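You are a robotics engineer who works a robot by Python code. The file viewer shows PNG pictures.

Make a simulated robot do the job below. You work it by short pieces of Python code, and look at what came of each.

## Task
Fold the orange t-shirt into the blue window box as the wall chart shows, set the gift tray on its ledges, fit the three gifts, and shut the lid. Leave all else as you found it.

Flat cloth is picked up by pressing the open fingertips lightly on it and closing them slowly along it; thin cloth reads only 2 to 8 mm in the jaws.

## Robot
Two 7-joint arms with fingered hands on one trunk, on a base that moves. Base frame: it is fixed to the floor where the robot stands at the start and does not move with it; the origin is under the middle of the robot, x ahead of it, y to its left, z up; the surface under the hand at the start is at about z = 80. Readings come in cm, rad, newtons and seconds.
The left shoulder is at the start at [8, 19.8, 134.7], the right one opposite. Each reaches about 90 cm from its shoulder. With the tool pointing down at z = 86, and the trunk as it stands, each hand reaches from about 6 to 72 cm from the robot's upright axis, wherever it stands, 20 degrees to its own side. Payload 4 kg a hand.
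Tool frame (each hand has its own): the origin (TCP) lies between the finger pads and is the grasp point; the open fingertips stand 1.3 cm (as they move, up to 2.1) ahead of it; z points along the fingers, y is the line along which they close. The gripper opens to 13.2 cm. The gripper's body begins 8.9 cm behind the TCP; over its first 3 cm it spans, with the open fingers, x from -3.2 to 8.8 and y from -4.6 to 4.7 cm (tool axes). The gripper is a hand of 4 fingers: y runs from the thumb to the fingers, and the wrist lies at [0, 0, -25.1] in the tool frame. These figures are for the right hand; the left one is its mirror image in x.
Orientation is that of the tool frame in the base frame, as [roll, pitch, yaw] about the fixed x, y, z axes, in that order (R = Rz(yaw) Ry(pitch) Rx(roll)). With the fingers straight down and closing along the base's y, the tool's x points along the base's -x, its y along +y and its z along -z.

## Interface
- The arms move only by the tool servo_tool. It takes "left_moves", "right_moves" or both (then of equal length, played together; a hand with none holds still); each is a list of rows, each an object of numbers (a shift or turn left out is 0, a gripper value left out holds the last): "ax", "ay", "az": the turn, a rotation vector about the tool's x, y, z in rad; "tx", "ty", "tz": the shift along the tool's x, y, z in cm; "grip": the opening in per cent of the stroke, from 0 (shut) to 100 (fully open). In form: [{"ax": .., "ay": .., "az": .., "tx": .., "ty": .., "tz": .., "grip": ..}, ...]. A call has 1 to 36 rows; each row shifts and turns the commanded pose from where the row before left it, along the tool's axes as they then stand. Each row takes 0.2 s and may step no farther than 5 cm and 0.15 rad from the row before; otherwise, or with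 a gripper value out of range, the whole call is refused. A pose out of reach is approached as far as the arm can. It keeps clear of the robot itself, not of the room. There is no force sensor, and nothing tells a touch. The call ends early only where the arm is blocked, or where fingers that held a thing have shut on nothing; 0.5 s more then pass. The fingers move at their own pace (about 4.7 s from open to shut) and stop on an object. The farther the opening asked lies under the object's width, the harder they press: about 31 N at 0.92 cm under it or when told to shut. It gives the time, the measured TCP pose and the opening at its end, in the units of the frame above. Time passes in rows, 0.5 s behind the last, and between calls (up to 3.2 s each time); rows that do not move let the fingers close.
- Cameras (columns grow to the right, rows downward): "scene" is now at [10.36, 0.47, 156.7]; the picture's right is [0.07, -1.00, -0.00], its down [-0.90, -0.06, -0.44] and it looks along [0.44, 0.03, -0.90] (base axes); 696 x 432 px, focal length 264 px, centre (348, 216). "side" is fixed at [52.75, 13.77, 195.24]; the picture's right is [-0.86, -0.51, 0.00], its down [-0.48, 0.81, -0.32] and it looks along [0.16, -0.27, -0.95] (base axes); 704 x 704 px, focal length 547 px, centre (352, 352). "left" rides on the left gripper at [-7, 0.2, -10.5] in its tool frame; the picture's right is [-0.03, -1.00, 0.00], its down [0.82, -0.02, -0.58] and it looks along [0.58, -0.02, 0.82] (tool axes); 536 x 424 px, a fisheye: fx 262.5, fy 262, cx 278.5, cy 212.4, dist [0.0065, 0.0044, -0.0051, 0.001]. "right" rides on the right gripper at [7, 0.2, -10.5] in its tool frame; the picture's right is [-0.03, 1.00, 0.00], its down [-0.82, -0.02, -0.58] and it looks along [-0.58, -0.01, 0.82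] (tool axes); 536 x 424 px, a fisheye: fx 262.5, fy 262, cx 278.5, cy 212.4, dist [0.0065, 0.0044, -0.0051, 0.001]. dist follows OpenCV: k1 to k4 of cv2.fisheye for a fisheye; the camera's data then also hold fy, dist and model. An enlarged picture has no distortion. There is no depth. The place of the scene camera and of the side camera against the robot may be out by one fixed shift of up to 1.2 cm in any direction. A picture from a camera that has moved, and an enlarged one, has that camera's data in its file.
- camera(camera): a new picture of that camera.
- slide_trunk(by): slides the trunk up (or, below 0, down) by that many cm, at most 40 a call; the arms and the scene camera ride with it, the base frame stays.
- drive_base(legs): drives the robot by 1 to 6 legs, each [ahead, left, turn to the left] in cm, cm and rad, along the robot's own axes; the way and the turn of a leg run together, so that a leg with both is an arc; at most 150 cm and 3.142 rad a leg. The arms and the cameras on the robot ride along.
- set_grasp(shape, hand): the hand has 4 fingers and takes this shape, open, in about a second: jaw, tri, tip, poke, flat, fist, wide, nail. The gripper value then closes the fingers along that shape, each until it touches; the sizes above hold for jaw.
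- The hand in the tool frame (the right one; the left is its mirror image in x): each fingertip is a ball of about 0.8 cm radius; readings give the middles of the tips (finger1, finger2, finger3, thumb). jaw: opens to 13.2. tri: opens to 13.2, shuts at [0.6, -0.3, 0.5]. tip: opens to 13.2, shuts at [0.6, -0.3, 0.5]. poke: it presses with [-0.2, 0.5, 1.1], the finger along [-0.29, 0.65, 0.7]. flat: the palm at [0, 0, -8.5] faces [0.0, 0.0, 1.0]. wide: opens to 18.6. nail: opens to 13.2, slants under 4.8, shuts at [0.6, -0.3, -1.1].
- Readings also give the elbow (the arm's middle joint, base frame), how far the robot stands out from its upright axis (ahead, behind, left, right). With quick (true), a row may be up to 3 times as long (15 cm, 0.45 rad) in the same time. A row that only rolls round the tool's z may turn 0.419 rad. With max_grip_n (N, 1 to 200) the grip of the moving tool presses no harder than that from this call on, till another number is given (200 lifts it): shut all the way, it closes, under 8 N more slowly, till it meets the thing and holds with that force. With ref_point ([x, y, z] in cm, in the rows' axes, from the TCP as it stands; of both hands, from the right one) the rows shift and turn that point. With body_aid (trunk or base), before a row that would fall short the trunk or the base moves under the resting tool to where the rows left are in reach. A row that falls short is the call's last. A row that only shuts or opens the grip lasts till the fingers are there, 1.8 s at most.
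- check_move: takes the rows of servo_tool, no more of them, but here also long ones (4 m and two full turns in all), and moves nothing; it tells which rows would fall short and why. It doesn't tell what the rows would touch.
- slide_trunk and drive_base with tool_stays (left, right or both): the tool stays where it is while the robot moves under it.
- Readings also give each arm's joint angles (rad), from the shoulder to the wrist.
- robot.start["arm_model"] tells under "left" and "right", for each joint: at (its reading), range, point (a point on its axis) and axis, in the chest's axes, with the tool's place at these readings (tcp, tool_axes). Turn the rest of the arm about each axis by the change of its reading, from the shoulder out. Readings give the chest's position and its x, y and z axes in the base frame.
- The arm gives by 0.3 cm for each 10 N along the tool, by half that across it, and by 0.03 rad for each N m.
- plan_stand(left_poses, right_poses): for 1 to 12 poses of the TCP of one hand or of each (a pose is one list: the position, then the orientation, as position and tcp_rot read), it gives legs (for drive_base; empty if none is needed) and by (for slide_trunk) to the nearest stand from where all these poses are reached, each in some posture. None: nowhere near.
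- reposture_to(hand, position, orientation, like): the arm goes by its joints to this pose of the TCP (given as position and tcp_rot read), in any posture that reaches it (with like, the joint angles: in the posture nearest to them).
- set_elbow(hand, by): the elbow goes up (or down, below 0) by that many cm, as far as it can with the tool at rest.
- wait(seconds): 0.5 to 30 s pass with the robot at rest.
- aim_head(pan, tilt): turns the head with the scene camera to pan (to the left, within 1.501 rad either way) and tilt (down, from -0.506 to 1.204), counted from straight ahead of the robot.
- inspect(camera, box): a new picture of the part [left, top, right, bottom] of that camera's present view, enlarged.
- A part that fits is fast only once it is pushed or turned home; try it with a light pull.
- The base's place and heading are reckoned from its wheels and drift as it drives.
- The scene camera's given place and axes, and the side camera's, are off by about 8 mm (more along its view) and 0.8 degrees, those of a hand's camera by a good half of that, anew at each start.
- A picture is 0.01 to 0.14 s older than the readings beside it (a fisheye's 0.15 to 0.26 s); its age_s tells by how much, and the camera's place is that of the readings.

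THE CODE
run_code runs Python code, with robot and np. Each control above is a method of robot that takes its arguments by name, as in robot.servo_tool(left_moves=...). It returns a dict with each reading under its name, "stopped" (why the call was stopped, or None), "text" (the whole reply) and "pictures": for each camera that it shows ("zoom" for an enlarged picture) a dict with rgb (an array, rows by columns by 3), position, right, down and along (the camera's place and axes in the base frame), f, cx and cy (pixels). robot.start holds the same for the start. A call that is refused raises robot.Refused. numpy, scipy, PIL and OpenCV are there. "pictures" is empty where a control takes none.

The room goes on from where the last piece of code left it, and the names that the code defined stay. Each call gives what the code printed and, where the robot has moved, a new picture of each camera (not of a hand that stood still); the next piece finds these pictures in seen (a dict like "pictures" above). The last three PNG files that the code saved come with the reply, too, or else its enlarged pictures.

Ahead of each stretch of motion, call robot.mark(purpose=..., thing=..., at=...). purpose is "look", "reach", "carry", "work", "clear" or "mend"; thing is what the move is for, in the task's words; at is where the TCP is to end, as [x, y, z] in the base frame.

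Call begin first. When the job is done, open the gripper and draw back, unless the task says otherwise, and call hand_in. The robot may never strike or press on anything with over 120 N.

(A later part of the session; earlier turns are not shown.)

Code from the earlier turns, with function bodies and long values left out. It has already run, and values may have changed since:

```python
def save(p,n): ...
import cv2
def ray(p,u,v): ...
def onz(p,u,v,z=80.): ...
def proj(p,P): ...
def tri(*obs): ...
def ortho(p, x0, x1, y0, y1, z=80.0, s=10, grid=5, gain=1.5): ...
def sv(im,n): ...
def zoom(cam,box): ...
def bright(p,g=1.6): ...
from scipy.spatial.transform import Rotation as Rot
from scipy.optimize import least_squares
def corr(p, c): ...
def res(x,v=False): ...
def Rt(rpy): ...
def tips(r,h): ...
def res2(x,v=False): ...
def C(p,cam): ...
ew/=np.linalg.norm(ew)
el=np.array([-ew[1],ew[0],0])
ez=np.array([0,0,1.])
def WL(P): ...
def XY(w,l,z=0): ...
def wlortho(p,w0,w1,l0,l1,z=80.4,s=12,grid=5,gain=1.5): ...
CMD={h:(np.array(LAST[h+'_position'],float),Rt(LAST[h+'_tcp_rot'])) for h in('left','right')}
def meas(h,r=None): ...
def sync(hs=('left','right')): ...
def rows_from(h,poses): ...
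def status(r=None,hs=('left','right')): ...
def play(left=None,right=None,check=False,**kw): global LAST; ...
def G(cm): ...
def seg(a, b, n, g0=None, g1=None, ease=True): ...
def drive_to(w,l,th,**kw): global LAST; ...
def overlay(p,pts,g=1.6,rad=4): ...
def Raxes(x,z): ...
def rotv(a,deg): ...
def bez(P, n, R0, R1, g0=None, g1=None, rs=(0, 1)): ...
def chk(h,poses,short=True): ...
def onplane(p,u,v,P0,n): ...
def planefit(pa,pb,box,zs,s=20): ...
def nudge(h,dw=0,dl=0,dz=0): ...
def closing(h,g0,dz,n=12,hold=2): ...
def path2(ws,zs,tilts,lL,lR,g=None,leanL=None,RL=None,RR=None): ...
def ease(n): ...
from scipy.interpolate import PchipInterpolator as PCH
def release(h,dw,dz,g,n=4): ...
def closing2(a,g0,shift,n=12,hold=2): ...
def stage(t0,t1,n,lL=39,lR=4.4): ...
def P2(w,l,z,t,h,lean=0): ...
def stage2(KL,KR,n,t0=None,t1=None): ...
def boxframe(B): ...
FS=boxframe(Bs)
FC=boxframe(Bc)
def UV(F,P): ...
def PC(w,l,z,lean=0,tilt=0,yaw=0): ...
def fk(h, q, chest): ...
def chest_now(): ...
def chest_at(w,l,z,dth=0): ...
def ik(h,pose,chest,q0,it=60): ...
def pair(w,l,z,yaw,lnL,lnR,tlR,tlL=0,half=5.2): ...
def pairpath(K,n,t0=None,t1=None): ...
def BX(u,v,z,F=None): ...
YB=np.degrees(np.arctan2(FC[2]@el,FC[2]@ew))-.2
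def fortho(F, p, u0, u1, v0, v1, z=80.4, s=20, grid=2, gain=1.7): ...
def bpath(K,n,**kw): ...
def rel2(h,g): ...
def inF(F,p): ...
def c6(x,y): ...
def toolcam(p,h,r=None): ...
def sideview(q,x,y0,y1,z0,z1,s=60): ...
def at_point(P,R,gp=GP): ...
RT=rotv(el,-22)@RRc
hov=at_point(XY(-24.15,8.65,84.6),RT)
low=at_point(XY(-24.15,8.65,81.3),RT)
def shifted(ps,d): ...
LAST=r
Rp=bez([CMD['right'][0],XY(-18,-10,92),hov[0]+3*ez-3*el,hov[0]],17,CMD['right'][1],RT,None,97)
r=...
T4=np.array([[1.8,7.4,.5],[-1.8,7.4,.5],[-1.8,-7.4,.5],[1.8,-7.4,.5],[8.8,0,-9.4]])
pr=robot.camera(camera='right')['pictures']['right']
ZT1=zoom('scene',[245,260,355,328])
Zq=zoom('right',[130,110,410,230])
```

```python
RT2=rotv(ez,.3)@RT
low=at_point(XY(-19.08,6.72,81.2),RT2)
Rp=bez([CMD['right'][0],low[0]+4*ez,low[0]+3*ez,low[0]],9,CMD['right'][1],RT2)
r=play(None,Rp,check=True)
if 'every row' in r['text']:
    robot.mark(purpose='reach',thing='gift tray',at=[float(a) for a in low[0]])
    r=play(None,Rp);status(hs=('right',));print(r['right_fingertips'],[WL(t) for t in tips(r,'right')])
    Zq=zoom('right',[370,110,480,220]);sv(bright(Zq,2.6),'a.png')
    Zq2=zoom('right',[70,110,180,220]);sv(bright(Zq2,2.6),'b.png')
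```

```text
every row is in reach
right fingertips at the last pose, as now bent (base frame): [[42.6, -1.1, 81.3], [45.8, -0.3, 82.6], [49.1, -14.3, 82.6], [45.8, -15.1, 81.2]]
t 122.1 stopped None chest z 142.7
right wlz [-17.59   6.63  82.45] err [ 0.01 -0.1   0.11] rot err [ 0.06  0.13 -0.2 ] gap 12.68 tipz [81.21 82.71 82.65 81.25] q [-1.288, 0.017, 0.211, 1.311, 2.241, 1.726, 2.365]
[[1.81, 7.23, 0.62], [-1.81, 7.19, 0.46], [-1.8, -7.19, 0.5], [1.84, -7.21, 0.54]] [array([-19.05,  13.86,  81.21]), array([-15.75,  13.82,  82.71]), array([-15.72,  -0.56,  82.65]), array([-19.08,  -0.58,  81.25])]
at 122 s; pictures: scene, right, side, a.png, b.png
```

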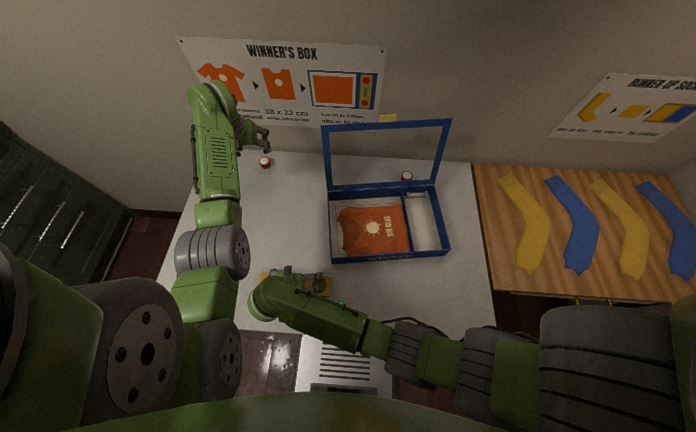

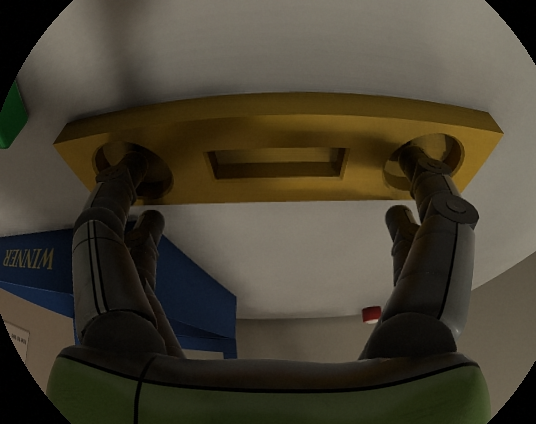

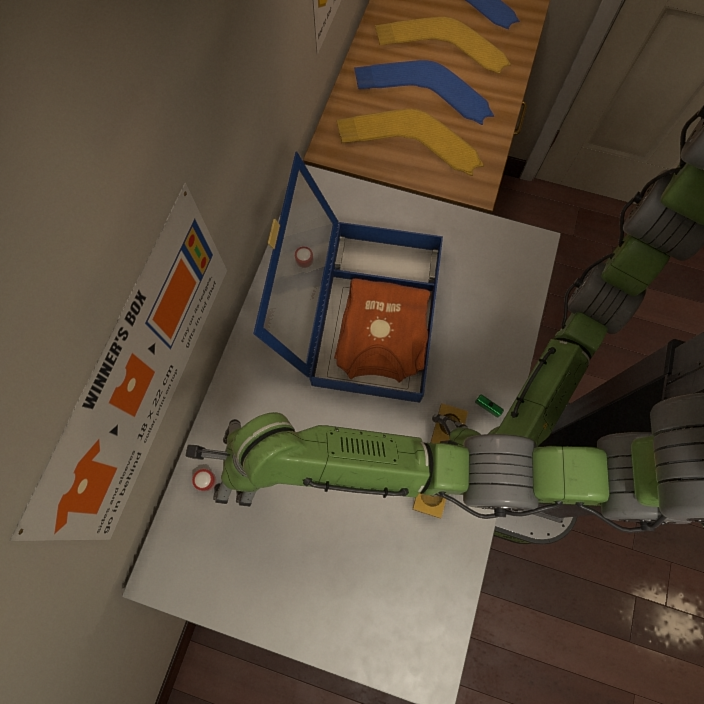

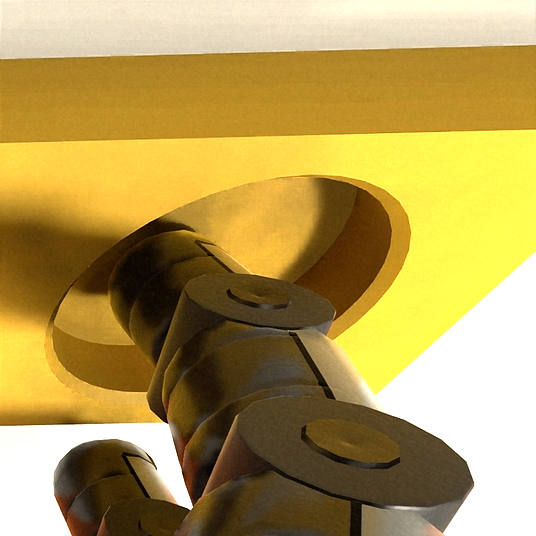

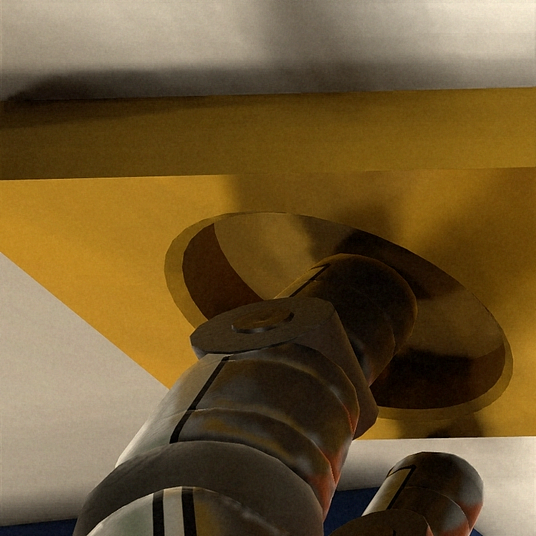

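```python
from scipy.ndimage import map_coordinates,gaussian_filter
def edgefit(pics,model,x0,sig,rng=(8,4,2.5),show=None,feat=None):
    # model(x)-> list of (points Nx3, tangent Nx3, picture indices)
    x=np.array(x0,float);Is=[[gaussian_filter(p['rgb'][...,c].astype(float),.8) for c in range(3)] for p in pics]
    for rr in rng:
        M=model(x);obs=[]
        for k,(P,T,idx) in enumerate(M):
            for i in idx:
                p=pics[i];uv=proj(p,P);t=proj(p,P+.01*T)-uv;t/=np.linalg.norm(t,axis=1)[:,None];nn=np.stack([-t[:,1],t[:,0]],1)
                s=np.arange(-rr,rr+.01,.25);H,W=p['rgb'].shape[:2]
                for j in range(len(P)):
                    if not(rr+2<uv[j,0]<W-rr-2 and rr+2<uv[j,1]<H-rr-2): continue
                    Q=uv[j]+s[:,None]*nn[j]-.5
                    g=sum(np.gradient(np.log(8+map_coordinates(I,[Q[:,1],Q[:,0]],order=1)))**2 for I in Is[i]);m=g.argmax()
                    if 0<m<len(s)-1 and g[m]>2e-5: obs.append((k,i,j,uv[j]+s[m]*nn[j],nn[j]))
        def f(y):
            M=model(y);c={};r=[]
            for k,i,j,q,nn in obs:
                if (k,i) not in c: c[k,i]=proj(pics[i],M[k][0])
                r.append((c[k,i][j]-q)@nn)
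            return np.r_[r,(y-x0)/np.array(sig)]
        x=least_squares(f,x,loss='cauchy',f_scale=.7,x_scale=np.array(sig),diff_step=None).x
    r=f(x)[:len(obs)]
    if show:
        ims=[]
        for i,p in enumerate(pics):
            im=bright(p,2.4).copy()
            for P,T,idx in model(x):
                if i in idx:
                    for uv in proj(p,P):
                        if np.abs(uv).max()<3000: cv2.circle(im,(int(uv[0]),int(uv[1])),1,(0,255,0),-1)
            ims.append(im)
        H=max(i.shape[0] for i in ims);sv(np.hstack([np.pad(i,((0,H-i.shape[0]),(0,0),(0,0))) for i in ims]),show)
    return x,np.median(np.abs(r)),len(obs)
def line(a,b,n=20): a=np.array(a,float);b=np.array(b,float);return a+np.linspace(0,1,n)[:,None]*(b-a),np.tile((b-a)/np.linalg.norm(b-a),(n,1))
def circ(c,r,a0=0,a1=360,n=24):
    t=np.radians(np.linspace(a0,a1,n));return np.array(c)+r*np.stack([np.cos(t),np.sin(t),0*t],1),np.stack([-np.sin(t),np.cos(t),0*t],1)
# tray model, own frame: x across (toward +w at the pick), y along, z up from the top face
def traymodel(Pc,Rc,idx=(0,)):
    def m(x):
        R=Rc@Rot.from_rotvec(x[3:6]).as_matrix();P=Pc+Rc@x[:3];a,b,h=x[6]/2,x[7]/2,x[8]
        E=[line((-a,-b+.3,0),(-a,b-.3,0),40),line((-a,-b+.3,-h),(-a,b-.3,-h),40),line((a,-6.5,0),(a,6.5,0),30),
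           line((-a+.2,b,0),(0,b,0),8),line((-a+.2,-b,0),(0,-b,0),8),line((-a,b,-.15),(-a,b,-h+.15),6),line((-a,-b,-.15),(-a,-b,-h+.15),6)]
        return [(P+e[0]@R.T,e[1]@R.T,idx) for e in E]
    return m
pr=C(robot.camera(camera='right')['pictures']['right'],'right')
Rc=np.stack([ew,el,ez],1)
x,e,n=edgefit([pr],traymodel(XY(-19.08,6.7,81.65),Rc),[0,0,0,0,0,0,5.85,22.7,1.6],[.3,.3,.3,.003,.003,.02,.05,.02,.05],show='a.png')
print(x,np.degrees(x[3:6]),e,n)
```

```text
[-0.02  0.06  0.09 -0.    0.    0.01  5.74 22.7   1.64] [-0.02  0.02  0.33] 0.2542480316445168 135
at 122 s; pictures: a.png
```

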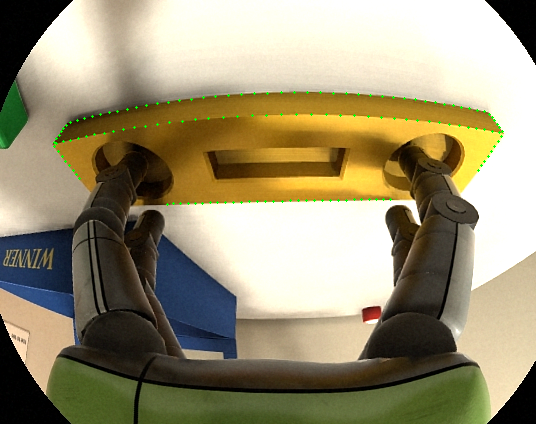

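```python
a=CMD['right'];a=(a[0]+.08*el,a[1])
Rp=[(a[0],a[1],g) for g in(93,89,85,81,77,73,70,70,70)]
r=play(None,Rp,max_grip_n=12);status(hs=('right',));print(r['right_fingertips'])
Zq=zoom('right',[340,110,480,220]);sv(bright(Zq,2.6),'b.png')
if 10.2<r['right_finger_gap']<11.3:
    robot.mark(purpose='carry',thing='gift tray',at=[float(v) for v in BX(33.7,0,84.6)])
    Rp=bez([a[0],a[0]+3*ez,a[0]+4*ez-1*el],6,a[1],a[1])
    r=play(None,Rp);status(hs=('right',));print(r['right_fingertips'])
    pr=C(robot.camera(camera='right')['pictures']['right'],'right')
    P,R=meas('right');Pc=P+R@RT2.T@(XY(-19.1,6.76,81.74)-a[0]-.1*ez+.1*el);Rc=R@RT2.T@rotv(ez,.33)@np.stack([ew,el,ez],1)
    x,e,n=edgefit([pr],traymodel(Pc,Rc),[0,0,0,0,0,0,5.74,22.7,1.64],[.3,.3,.3,.05,.1,.02,.01,.01,.01],show='a.png')
    print(x,np.degrees(x[3:6]),e,n)
```

```text
t 126.0 stopped None chest z 142.7
right wlz [-17.62   6.75  82.52] err [-0.02 -0.06  0.18] rot err [ 0.16  0.15 -0.27] gap 9.04 tipz [81.5  82.59 82.65 81.39] q [-1.288, 0.019, 0.213, 1.311, 2.243, 1.726, 2.363]
[[1.8, 6.19, 0.4], [-1.73, 4.87, 0.64], [-1.88, -5.03, 0.6], [1.81, -5.65, 0.47]]
at 126 s; pictures: scene, right, side, b.png
```

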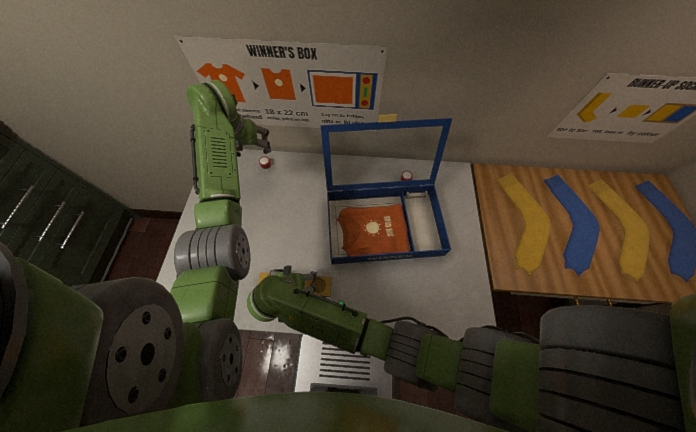

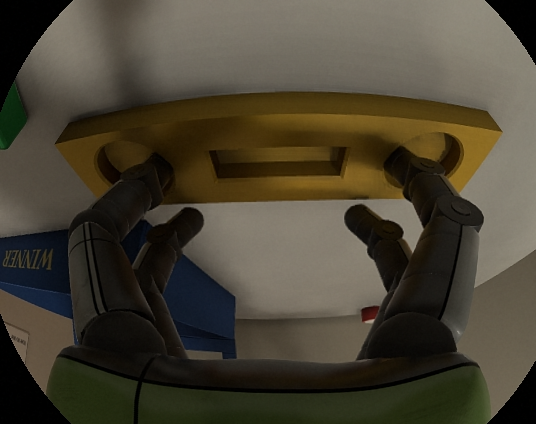

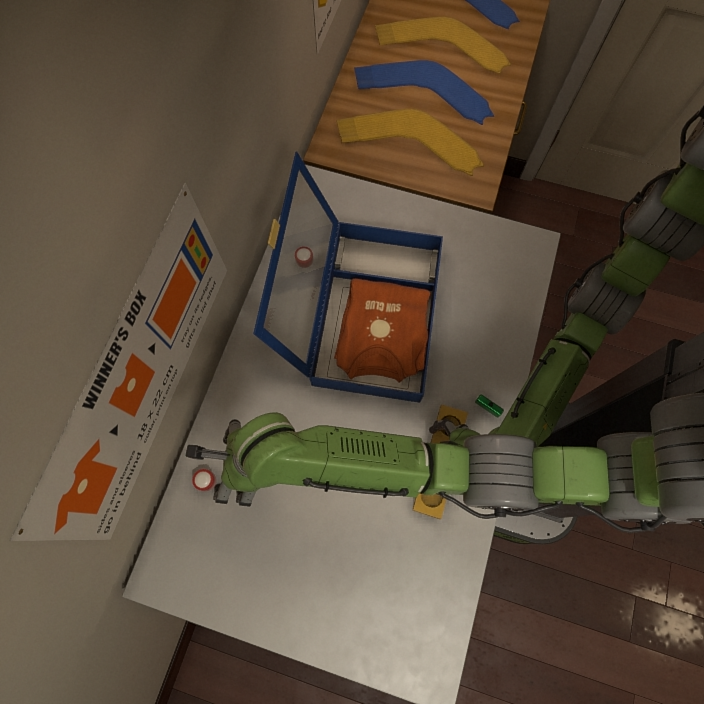

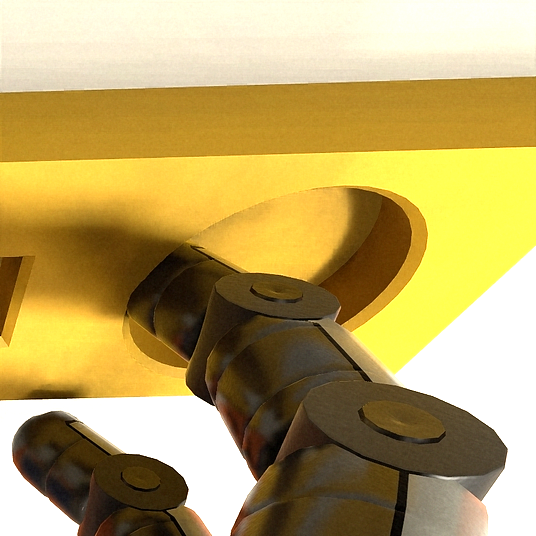

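```python
Zq2=zoom('right',[80,110,200,220]);sv(bright(Zq2,3),'b.png')
a=CMD['right'];P0,R0=meas('right')
robot.mark(purpose='carry',thing='gift tray',at=[float(v) for v in BX(33.7,0,84.6)])
Rp=bez([a[0],a[0]+2*ez,a[0]+3.5*ez-.5*el],6,a[1],a[1])
r=play(None,Rp);status(hs=('right',));print(r['right_fingertips'])
pr=C(robot.camera(camera='right')['pictures']['right'],'right')
P,R=meas('right');Pc=P+R@R0.T@(XY(-19.1,6.85,81.74)-P0);Rc=R@R0.T@rotv(ez,.33)@np.stack([ew,el,ez],1)
x,e,n=edgefit([pr],traymodel(Pc,Rc),[0,0,0,0,0,0,5.74,22.7,1.64],[.3,.3,.3,.05,.1,.02,.01,.01,.01],show='a.png')
print(x,np.degrees(x[3:6]),e,n)
```

```text
t 127.7 stopped None chest z 142.69
right wlz [-17.58   6.2   85.91] err [ 0.02 -0.11  0.07] rot err [ 0.06  0.13 -0.2 ] gap 9.32 tipz [84.88 86.   86.01 84.79] q [-1.285, -0.042, 0.286, 1.405, 2.183, 1.862, 2.258]
[[1.8, 6.19, 0.4], [-1.75, 5.11, 0.61], [-1.82, -5.08, 0.61], [1.81, -5.65, 0.47]]
[ 0.02  0.04 -0.04  0.   -0.    0.    5.74 22.7   1.73] [ 0.19 -0.24  0.18] 0.29214338194421535 138
at 128 s; pictures: scene, right, side, b.png, a.png
```

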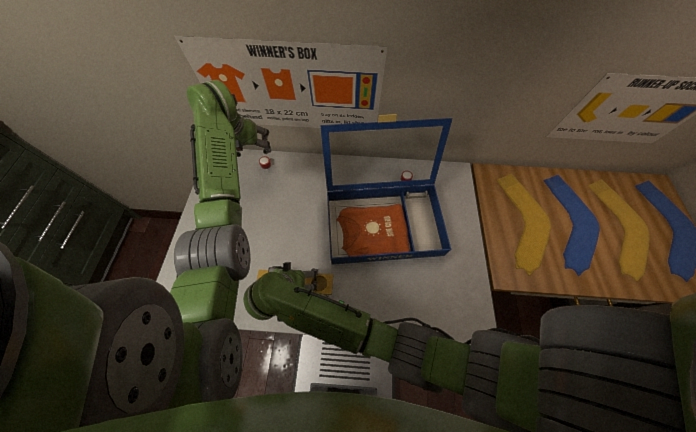

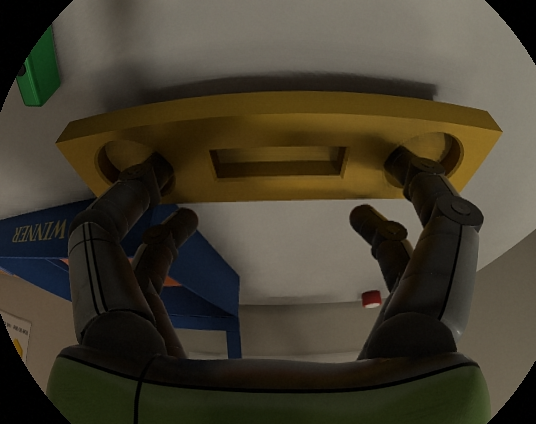

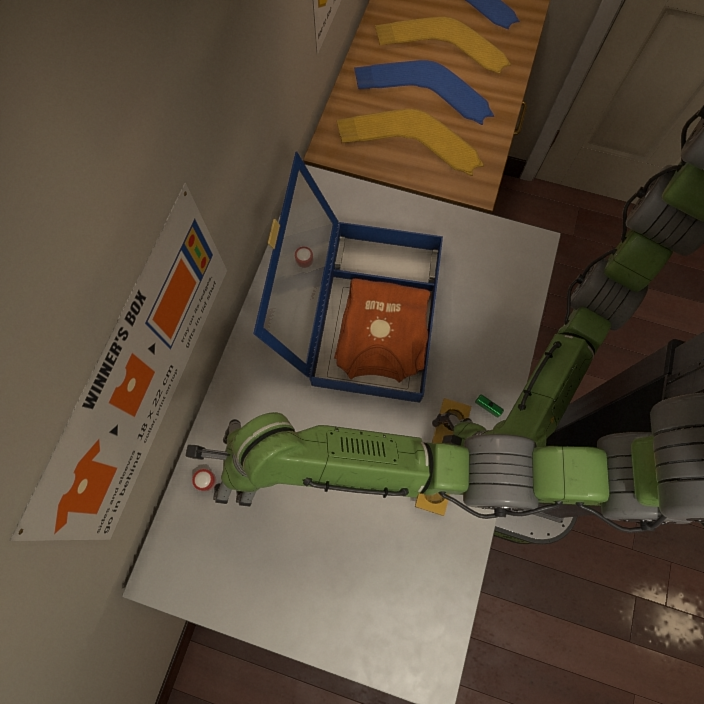

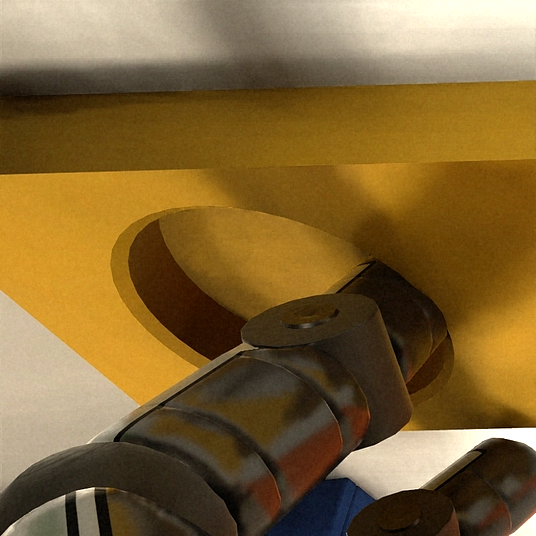

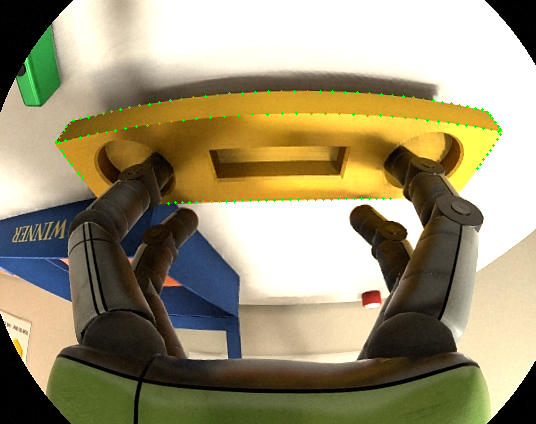

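```python
def tray_in_tool(x,Pc,Rc):
    P,R=meas('right');return R.T@(Pc+Rc@x[:3]-P),R.T@Rc@Rot.from_rotvec(x[3:6]).as_matrix()
TT=tray_in_tool(x,Pc,Rc);print(TT)
def tool_for(Pt,Rtray,T=None):
    T=TT if T is None else T;R=Rtray@T[1].T;return (np.array(Pt)-R@T[0],R)
B0=np.stack([ew,el,ez],1)
c=WL(BX(32,0,0));yend=YB+.2-90
Pn=CMD['right'][0]+CMD['right'][1]@TT[0];print(WL(Pn),c)
K=np.array([[*WL(Pn),.5],[-19,-3,87.3,-5],[-17.5,-13,90.3,-25],[-10,-24,91.5,-57],[0,-31.5,91,-77],[c[0],c[1],89.3,yend]])
ts=5*ease(26)
Rp=[(*tool_for(XY(*k[:3]),rotv(ez,k[3])@B0),None) for k in PCH(np.arange(6),K)(ts)]
cs=np.array([[sx*2.9,sy*11.35,-1.7] for sx in(-1,1) for sy in(-1,0,1)])
for p,R,g in Rp[::2]:
    W=np.array([UV(FC,v) for v in p+R@TT[0]+cs@(R@TT[1]).T]);print(W[:,1].max().round(1),W[:,2].min().round(1),end=' | ')
r=play(None,Rp,check=True)
if 'every row' in r['text']:
    r=play(None,Rp);status(hs=('right',));print(r['right_fingertips'])
    Zs=zoom('side',[320,210,460,310]);sv(bright(Zs),'a.png')
    Zb=zoom('scene',[385,165,475,275]);sv(bright(Zb,1.8),'b.png')
    sv(bright(robot.camera(camera='right')['pictures']['right'],2.4),'c.png')
```

```text
(array([1.66, 0.13, 0.22]), array([[-0.93,  0.01, -0.37],
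       [ 0.01,  1.  , -0.  ],
       [ 0.37, -0.  , -0.93]]))
[-19.05   6.43  85.01] [  4.87 -33.49   0.  ]
-13.0 83.5 | -13.2 84.0 | -13.3 84.8 | -13.2 85.8 | -12.1 87.3 | -10.1 88.6 | -6.3 89.4 | -1.7 89.8 | 2.8 89.7 | 6.6 89.4 | 8.8 88.9 | 10.3 88.3 | 11.1 87.8 | every row is in reach
right fingertips at the last pose, as now bent (base frame): [[82.2, -39.6, 89.0], [82.4, -43.2, 90.3], [73.0, -46.9, 90.3], [71.3, -44.0, 89.0]]
Traceback (most recent call last):
  File "code79", line 17, in <module>
    r=play(None,Rp);status(hs=('right',));print(r['right_fingertips'])
  File "code10", line 30, in play
    r=robot.servo_tool(**a,**kw);LAST=r
Refused: row 13 steps farther than a row can; nothing moved
at 128 s; pictures: scene, side
```

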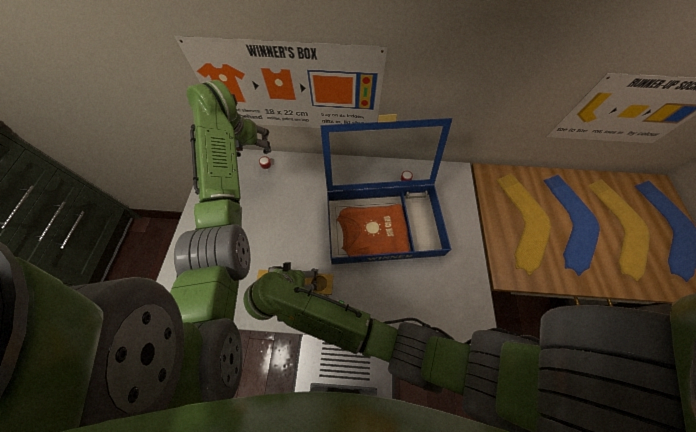

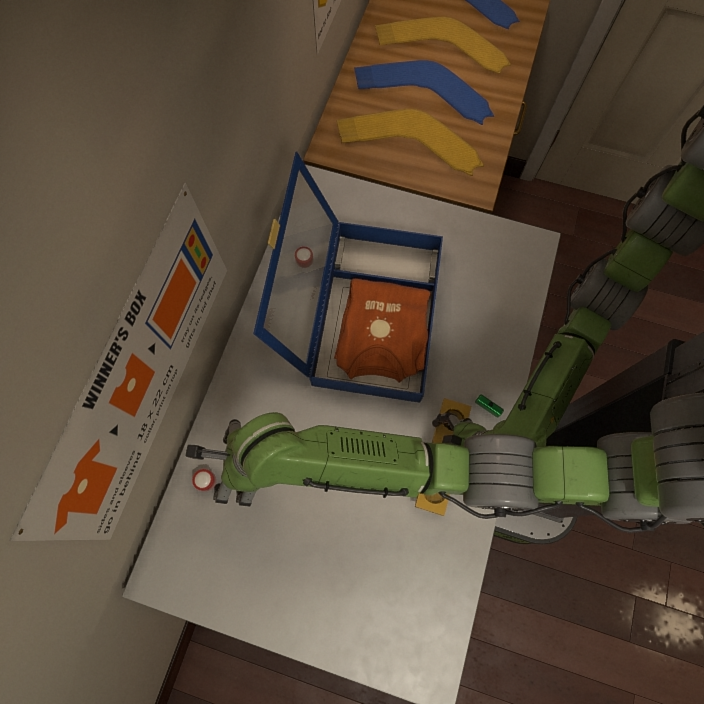

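```python
K=np.array([[*WL(Pn),.5],[-20,-3,87.6,-5],[-18.3,-13,90.5,-27],[-10,-24,91.5,-55],[0,-31.5,91,-76],[c[0],c[1],89.3,yend]])
Rp=[(*tool_for(XY(*k[:3]),rotv(ez,k[3])@B0),None) for k in PCH(np.arange(6),K)(5*ease(30))]
print(max(np.linalg.norm([a['ax'],a['ay'],a['az']]) for a in rows_from('right',Rp)))
r=play(None,Rp,check=True)
if 'every row' in r['text']:
    r=play(None,Rp);status(hs=('right',));print(r['right_fingertips'])
    Zs=zoom('side',[320,210,460,310]);sv(bright(Zs),'a.png')
    Zb=zoom('scene',[385,165,475,275]);sv(bright(Zb,1.8),'b.png')
    sv(bright(robot.camera(camera='right')['pictures']['right'],2.4),'c.png')
```

```text
0.11168471855426752
every row is in reach
right fingertips at the last pose, as now bent (base frame): [[82.2, -39.6, 89.0], [82.4, -43.2, 90.3], [72.9, -46.9, 90.3], [71.2, -43.9, 89.0]]
t 134.4 stopped None chest z 142.69
right wlz [  4.94 -35.06  90.12] err [-0.01 -0.11  0.  ] rot err [0.17 0.16 0.32] gap 9.11 tipz [89.08 90.17 90.21 89.03] q [-0.096, 0.047, 0.337, 1.367, 2.032, 2.128, 2.29]
[[1.8, 6.19, 0.4], [-1.73, 4.91, 0.62], [-1.8, -4.96, 0.62], [1.81, -5.65, 0.47]]
at 134 s; pictures: scene, right, side, a.png, b.png, c.png
```

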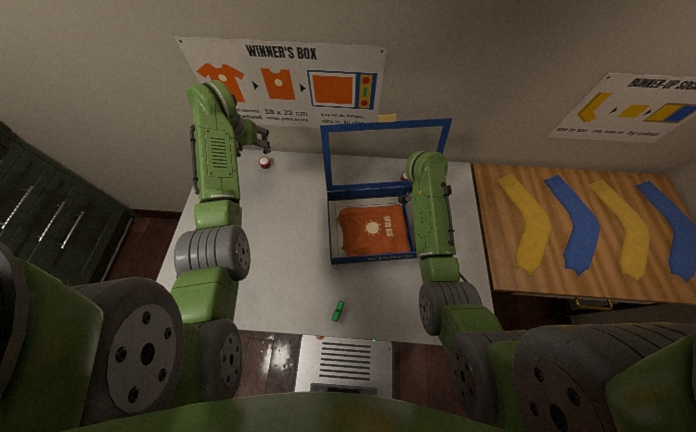

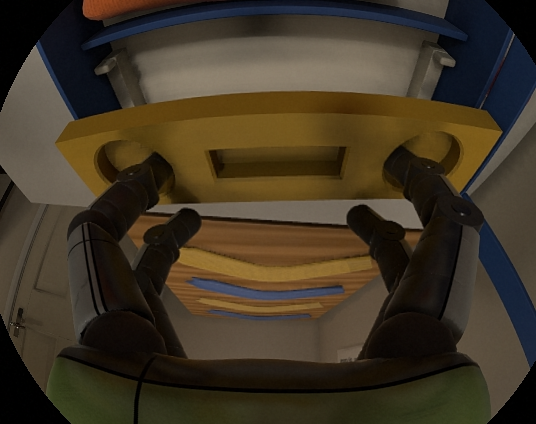

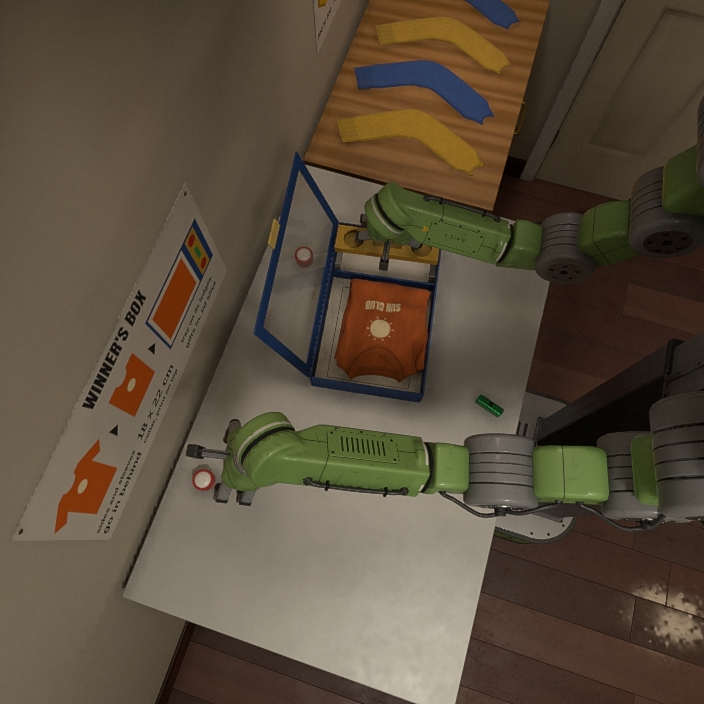

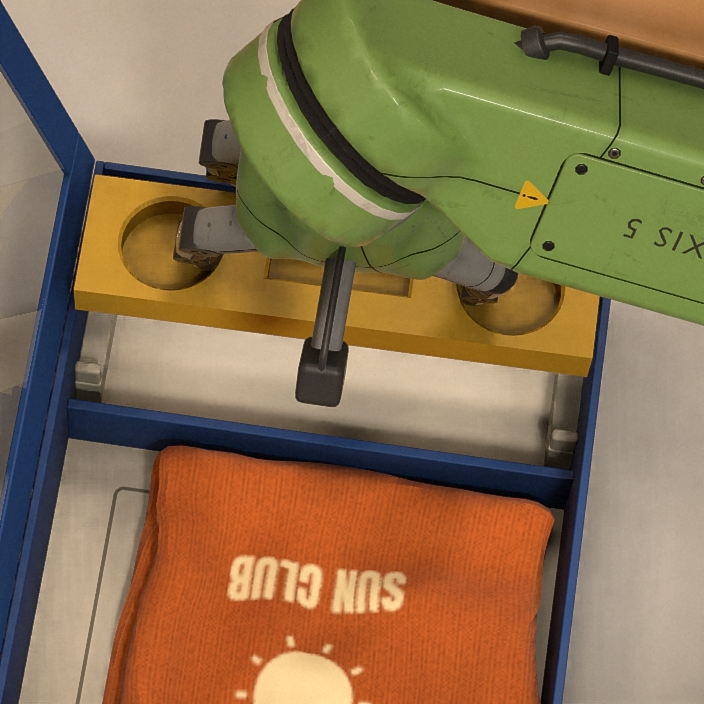

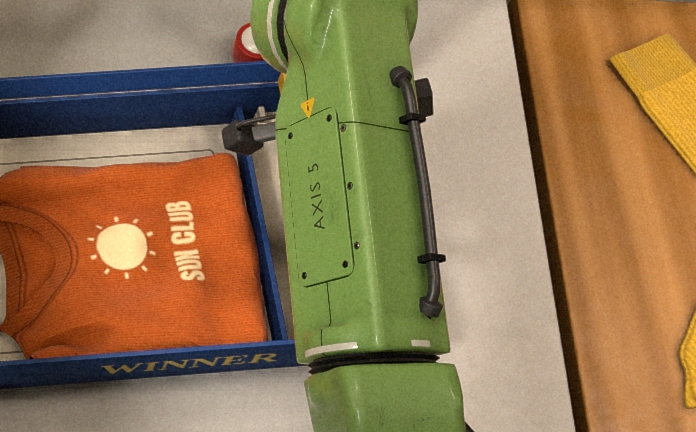

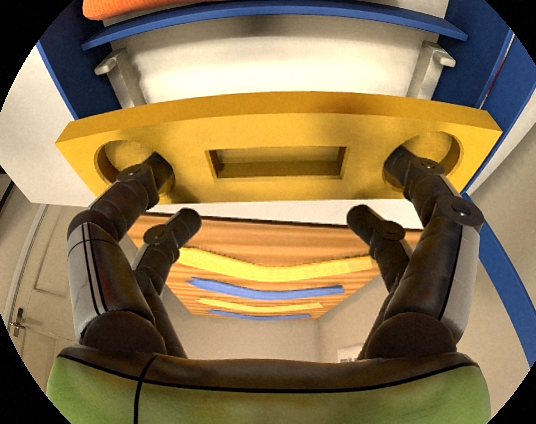

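```python
pr=C(robot.camera(camera='right')['pictures']['right'],'right')
def fit_tray_hand(pr):
    P,R=meas('right');Pc=P+R@TT[0];Rc=R@TT[1]
    x,e,n=edgefit([pr],traymodel(Pc,Rc),[0,0,0,0,0,0,5.74,22.7,1.7],[.3,.3,.3,.05,.1,.02,.01,.01,.01])
    return Pc+Rc@x[:3],Rc@Rot.from_rotvec(x[3:6]).as_matrix(),e
Pt,Rtr,e=fit_tray_hand(pr);print('tray',UV(FC,Pt),np.degrees(Rot.from_matrix(np.stack([FC[1],FC[2],ez])@Rtr).as_rotvec()),e)
def boxmodel(F,E,idx=(0,)):
    M=np.stack([F[1],F[2],ez],1)
    def m(x):
        R=M@Rot.from_rotvec([0,0,x[3]]).as_matrix();P=F[0]+M@(np.array([32,0,0])+x[:3])
        return [(P+(e[0]-[32,0,0])@R.T,e[1]@R.T,idx) for e in E]
    return m
E1=[line((26.77,-11,83.6),(26.77,11,83.6),40),line((26.77,-10,80.35),(26.77,10,80.35),40),
    line((26,11.52,86.65),(30,11.52,86.65),12),line((26,-11.52,86.65),(30,-11.52,86.65),12),line((25,-11.82,86.65),(30,-11.82,86.65),12),
    line((25.5,11.52,80.35),(28,11.52,80.35),6),line((29.5,10.3,82.25),(32,10.3,82.25),8),line((29.5,-10.3,82.25),(32,-10.3,82.25),8)]
xb,e,n=edgefit([pr],boxmodel(FC,E1),[0,0,0,0],[.3,.3,.15,.02],rng=(4,2.5,2),show='a.png');print('box',xb,np.degrees(xb[3]),e,n)
# side camera
ps=C(Zs,'side')
E2=[line((12,11.52,86.65),(31,11.52,86.65),30),line((12,-11.52,86.65),(31,-11.52,86.65),30),line((12,-11.82,86.65),(33,-11.82,86.65),30),line((26.77,-11,83.6),(26.77,11,83.6),40),line((37.25,11.5,86.65),(37.25,6,86.65),10)]
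xs,e,n=edgefit([ps],boxmodel(FS,E2),[0,0,0,0],[.3,.3,.02,.02],rng=(3,2.5,2),show='b.png');print('box side',xs,np.degrees(xs[3]),e,n)
zt=Pt[2]
E3=[line((29.13,-11,zt),(29.13,11,zt),40),line((29.13,-11,zt-1.68),(29.13,11,zt-1.68),40),line((29.3,11.35,zt),(34.6,11.35,zt),20),line((29.3,-11.35,zt),(31.3,-11.35,zt),10),line((34.87,11,zt),(34.87,6,zt),10)]
xt,e,n=edgefit([ps],boxmodel(FS,E3),[0,0,0,0],[.3,.3,.02,.02],rng=(6,3,2),show='c.png');print('tray side',xt,np.degrees(xt[3]),e,n)
```

```text
tray [32.09  0.07 89.35] [-0.43 -0.09  0.15] 0.27432162186499975
box [-0.01 -0.24 -0.07 -0.  ] -0.27528423086132536 0.32670457644128015 103
box side [ 0.06 -0.02  0.   -0.  ] -0.010079849231244173 0.2884285738790352 124
tray side [ 0.15  0.18 -0.    0.01] 0.5717313247441763 0.4297091484074759 103
at 134 s; pictures: a.png, b.png, c.png
```

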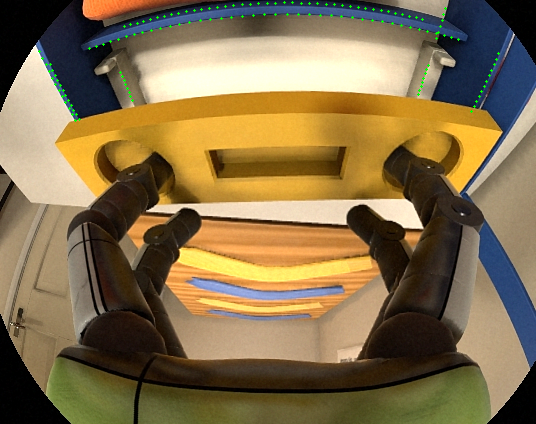

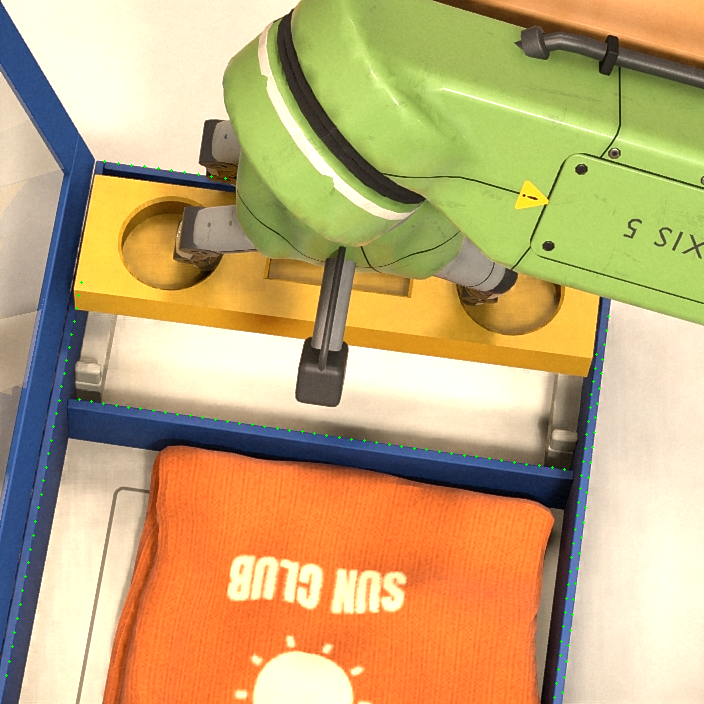

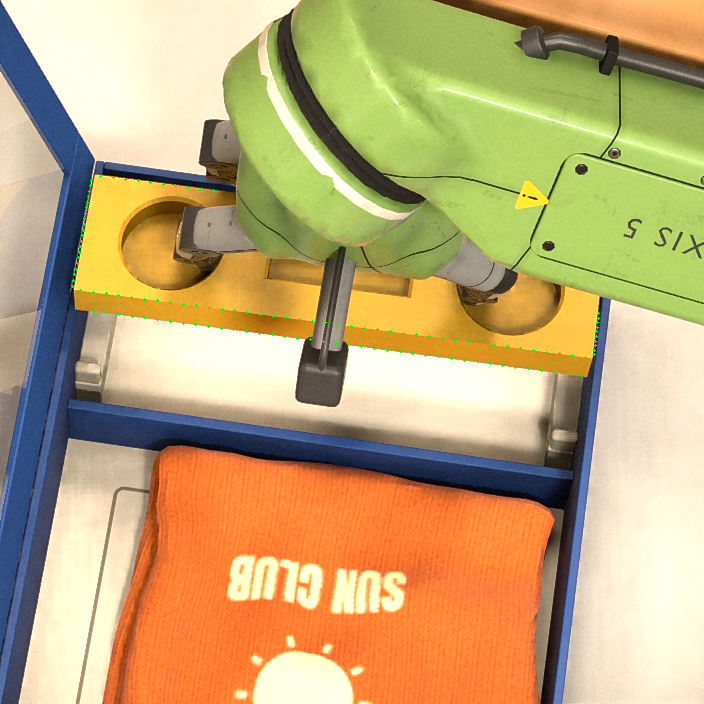

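```python
def adj(h,pivot,d=(0,0,0),rot=(0,0,0),F=None):
    F=FC if F is None else F;M=np.stack([F[1],F[2],ez],1);Q=Rot.from_rotvec(M@np.radians(rot)).as_matrix()
    p,R=CMD[h];return (pivot+Q@(p-pivot)+M@np.array(d,float),Q@R)
tg=adj('right',Pt,(-.09,-.24,-.7),(.3,0,-.5))
r=play(None,seg(CMD['right'],tg,3));status(hs=('right',))
def relcheck(zs_box=[320,210,460,310]):
    pr=C(robot.camera(camera='right')['pictures']['right'],'right')
    Pt,Rtr,e=fit_tray_hand(pr);ang=np.degrees(Rot.from_matrix(np.stack([FC[1],FC[2],ez])@Rtr).as_rotvec())
    xb,e,n=edgefit([pr],boxmodel(FC,E1),[0,-.2,0,0],[.3,.3,.15,.02],rng=(4,2.5,2))
    print('hand: tray',UV(FC,Pt),ang,'box',xb[:3],np.degrees(xb[3]),'rel',UV(FC,Pt)[:2]-[32,0]-xb[:2],ang[2]-np.degrees(xb[3]))
    ps=C(zoom('side',zs_box),'side');zt=Pt[2]
    E3=[line((29.13,-11,zt),(29.13,11,zt),40),line((29.3,11.33,zt),(34.6,11.33,zt),20),line((29.3,-11.33,zt),(31.3,-11.33,zt),10),line((34.87,11,zt),(34.87,6,zt),10)]
    xt,e,n=edgefit([ps],boxmodel(FS,E3),[0,0,0,0],[.3,.3,.02,.02],rng=(4,3,2));print('side rel',xt[:2]-xs[:2],np.degrees(xt[3]-xs[3]))
    return Pt,Rtr
Pt,Rtr=relcheck()
sv(bright(zoom('side',[326,222,362,270]),2),'a.png');sv(bright(zoom('side',[412,240,448,288]),2),'b.png')
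```

```text
t 135.5 stopped None chest z 142.69
right wlz [  4.66 -35.01  89.44] err [-0.03 -0.11  0.02] rot err [0.15 0.06 0.28] gap 8.83 tipz [88.39 89.56 89.58 88.31] q [-0.098, 0.044, 0.321, 1.37, 2.046, 2.101, 2.325]
hand: tray [32.   -0.22 88.65] [-0.08 -0.2  -0.37] box [ 0.  -0.2  0. ] -0.2471490906138211 rel [-0.   -0.02] -0.118685692965836
side rel [-0.03 -0.11] -0.15109568064266451
at 135 s; pictures: scene, right, side, a.png, b.png
```

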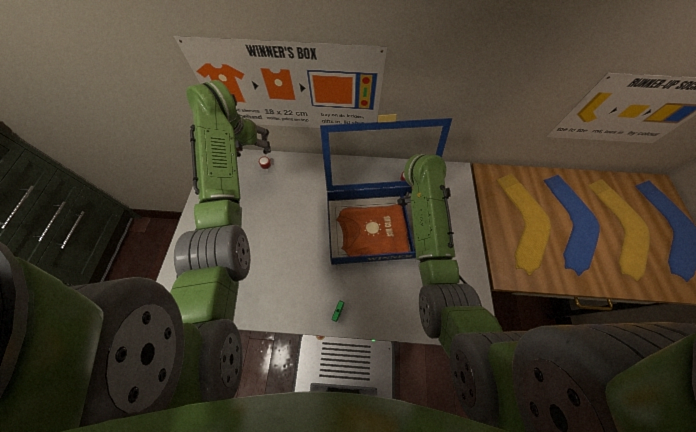

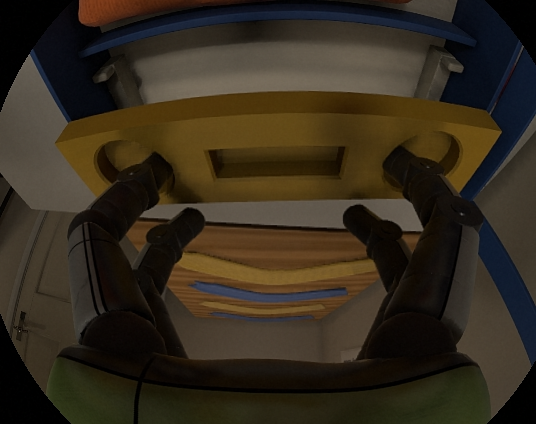

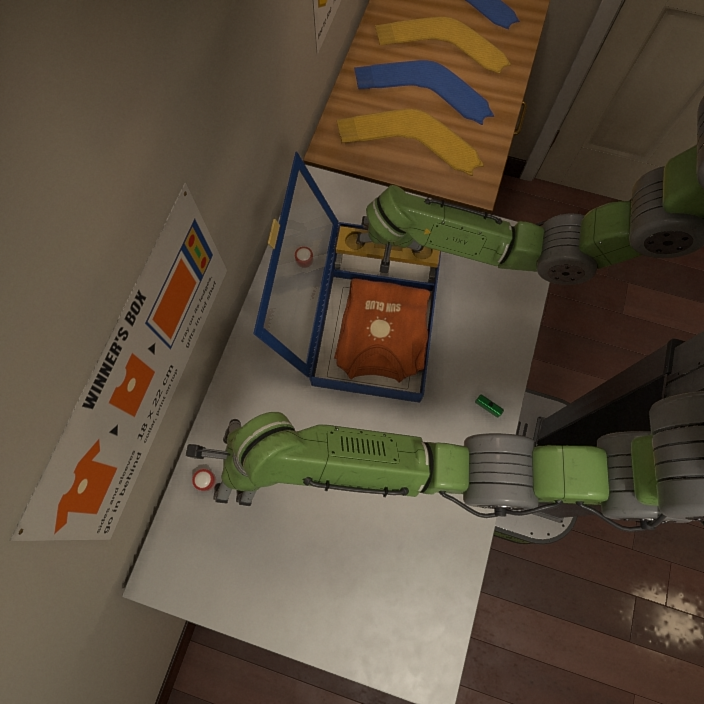

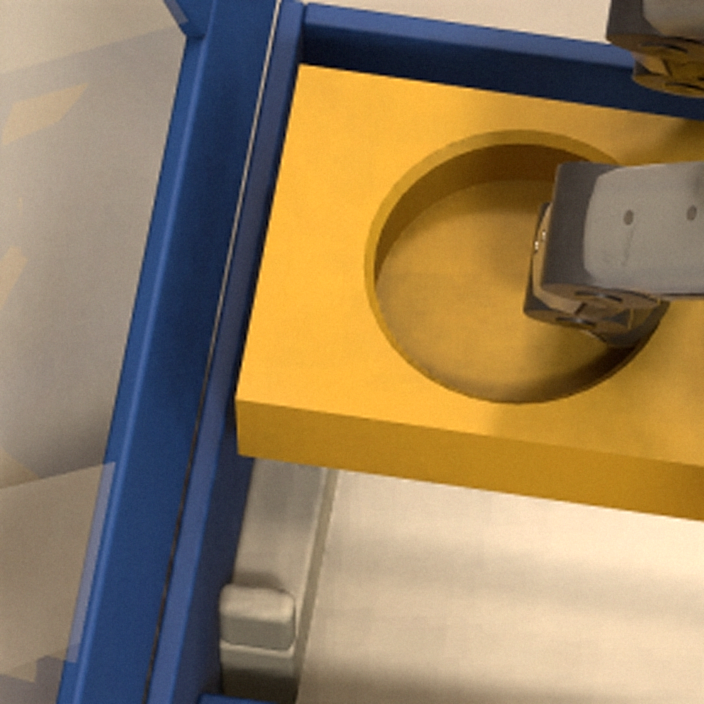

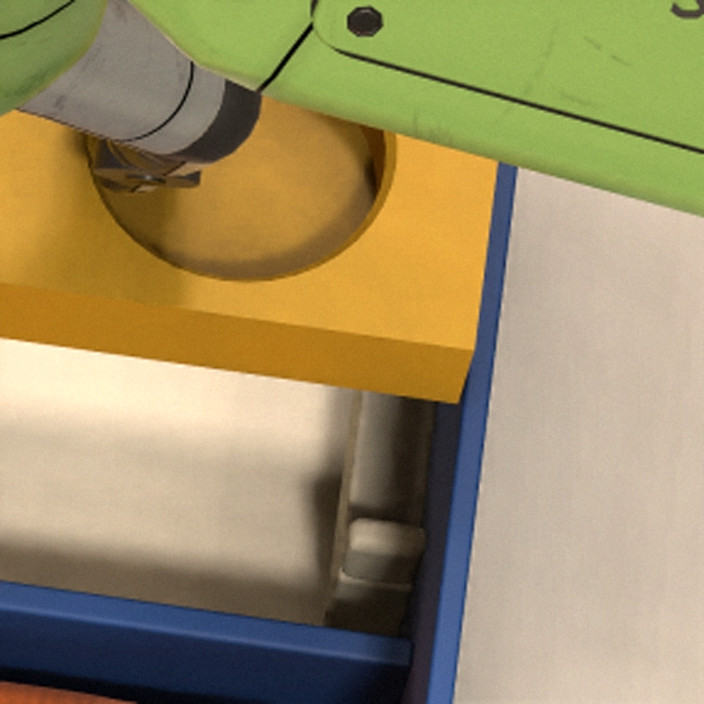

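```python
t1=adj('right',Pt,(.02,.08,-.15),(0,.1,.12));t2=(t1[0]-3.15*ez,t1[1])
r=play(None,seg(CMD['right'],t1,1)+seg(t1,t2,6));status(hs=('right',));print(r['right_fingertips'])
Pt,Rtr=relcheck()
sv(bright(zoom('right',[20,40,150,170]),3),'a.png');sv(bright(zoom('right',[410,30,536,160]),3),'b.png');sv(bright(zoom('side',[320,210,460,310]),2),'c.png')
```

```text
t 137.4 stopped None chest z 142.69
right wlz [  4.74 -35.03  86.11] err [-0.03 -0.12 -0.  ] rot err [0.05 0.02 0.16] gap 9.33 tipz [85.03 86.22 86.19 84.98] q [-0.098, 0.082, 0.244, 1.309, 2.124, 1.965, 2.435]
[[1.74, 6.18, 0.51], [-1.84, 5.09, 0.63], [-1.85, -5.24, 0.61], [1.81, -5.65, 0.47]]
hand: tray [32.   -0.18 85.41] [ 0.06 -0.9  -0.38] box [-0.04 -0.05  0.06] -0.2531271684742912 rel [ 0.04 -0.13] -0.1289651738303974
side rel [-0.04 -0.01] -0.22808816283588737
at 137 s; pictures: scene, right, side, a.png, b.png, c.png
```

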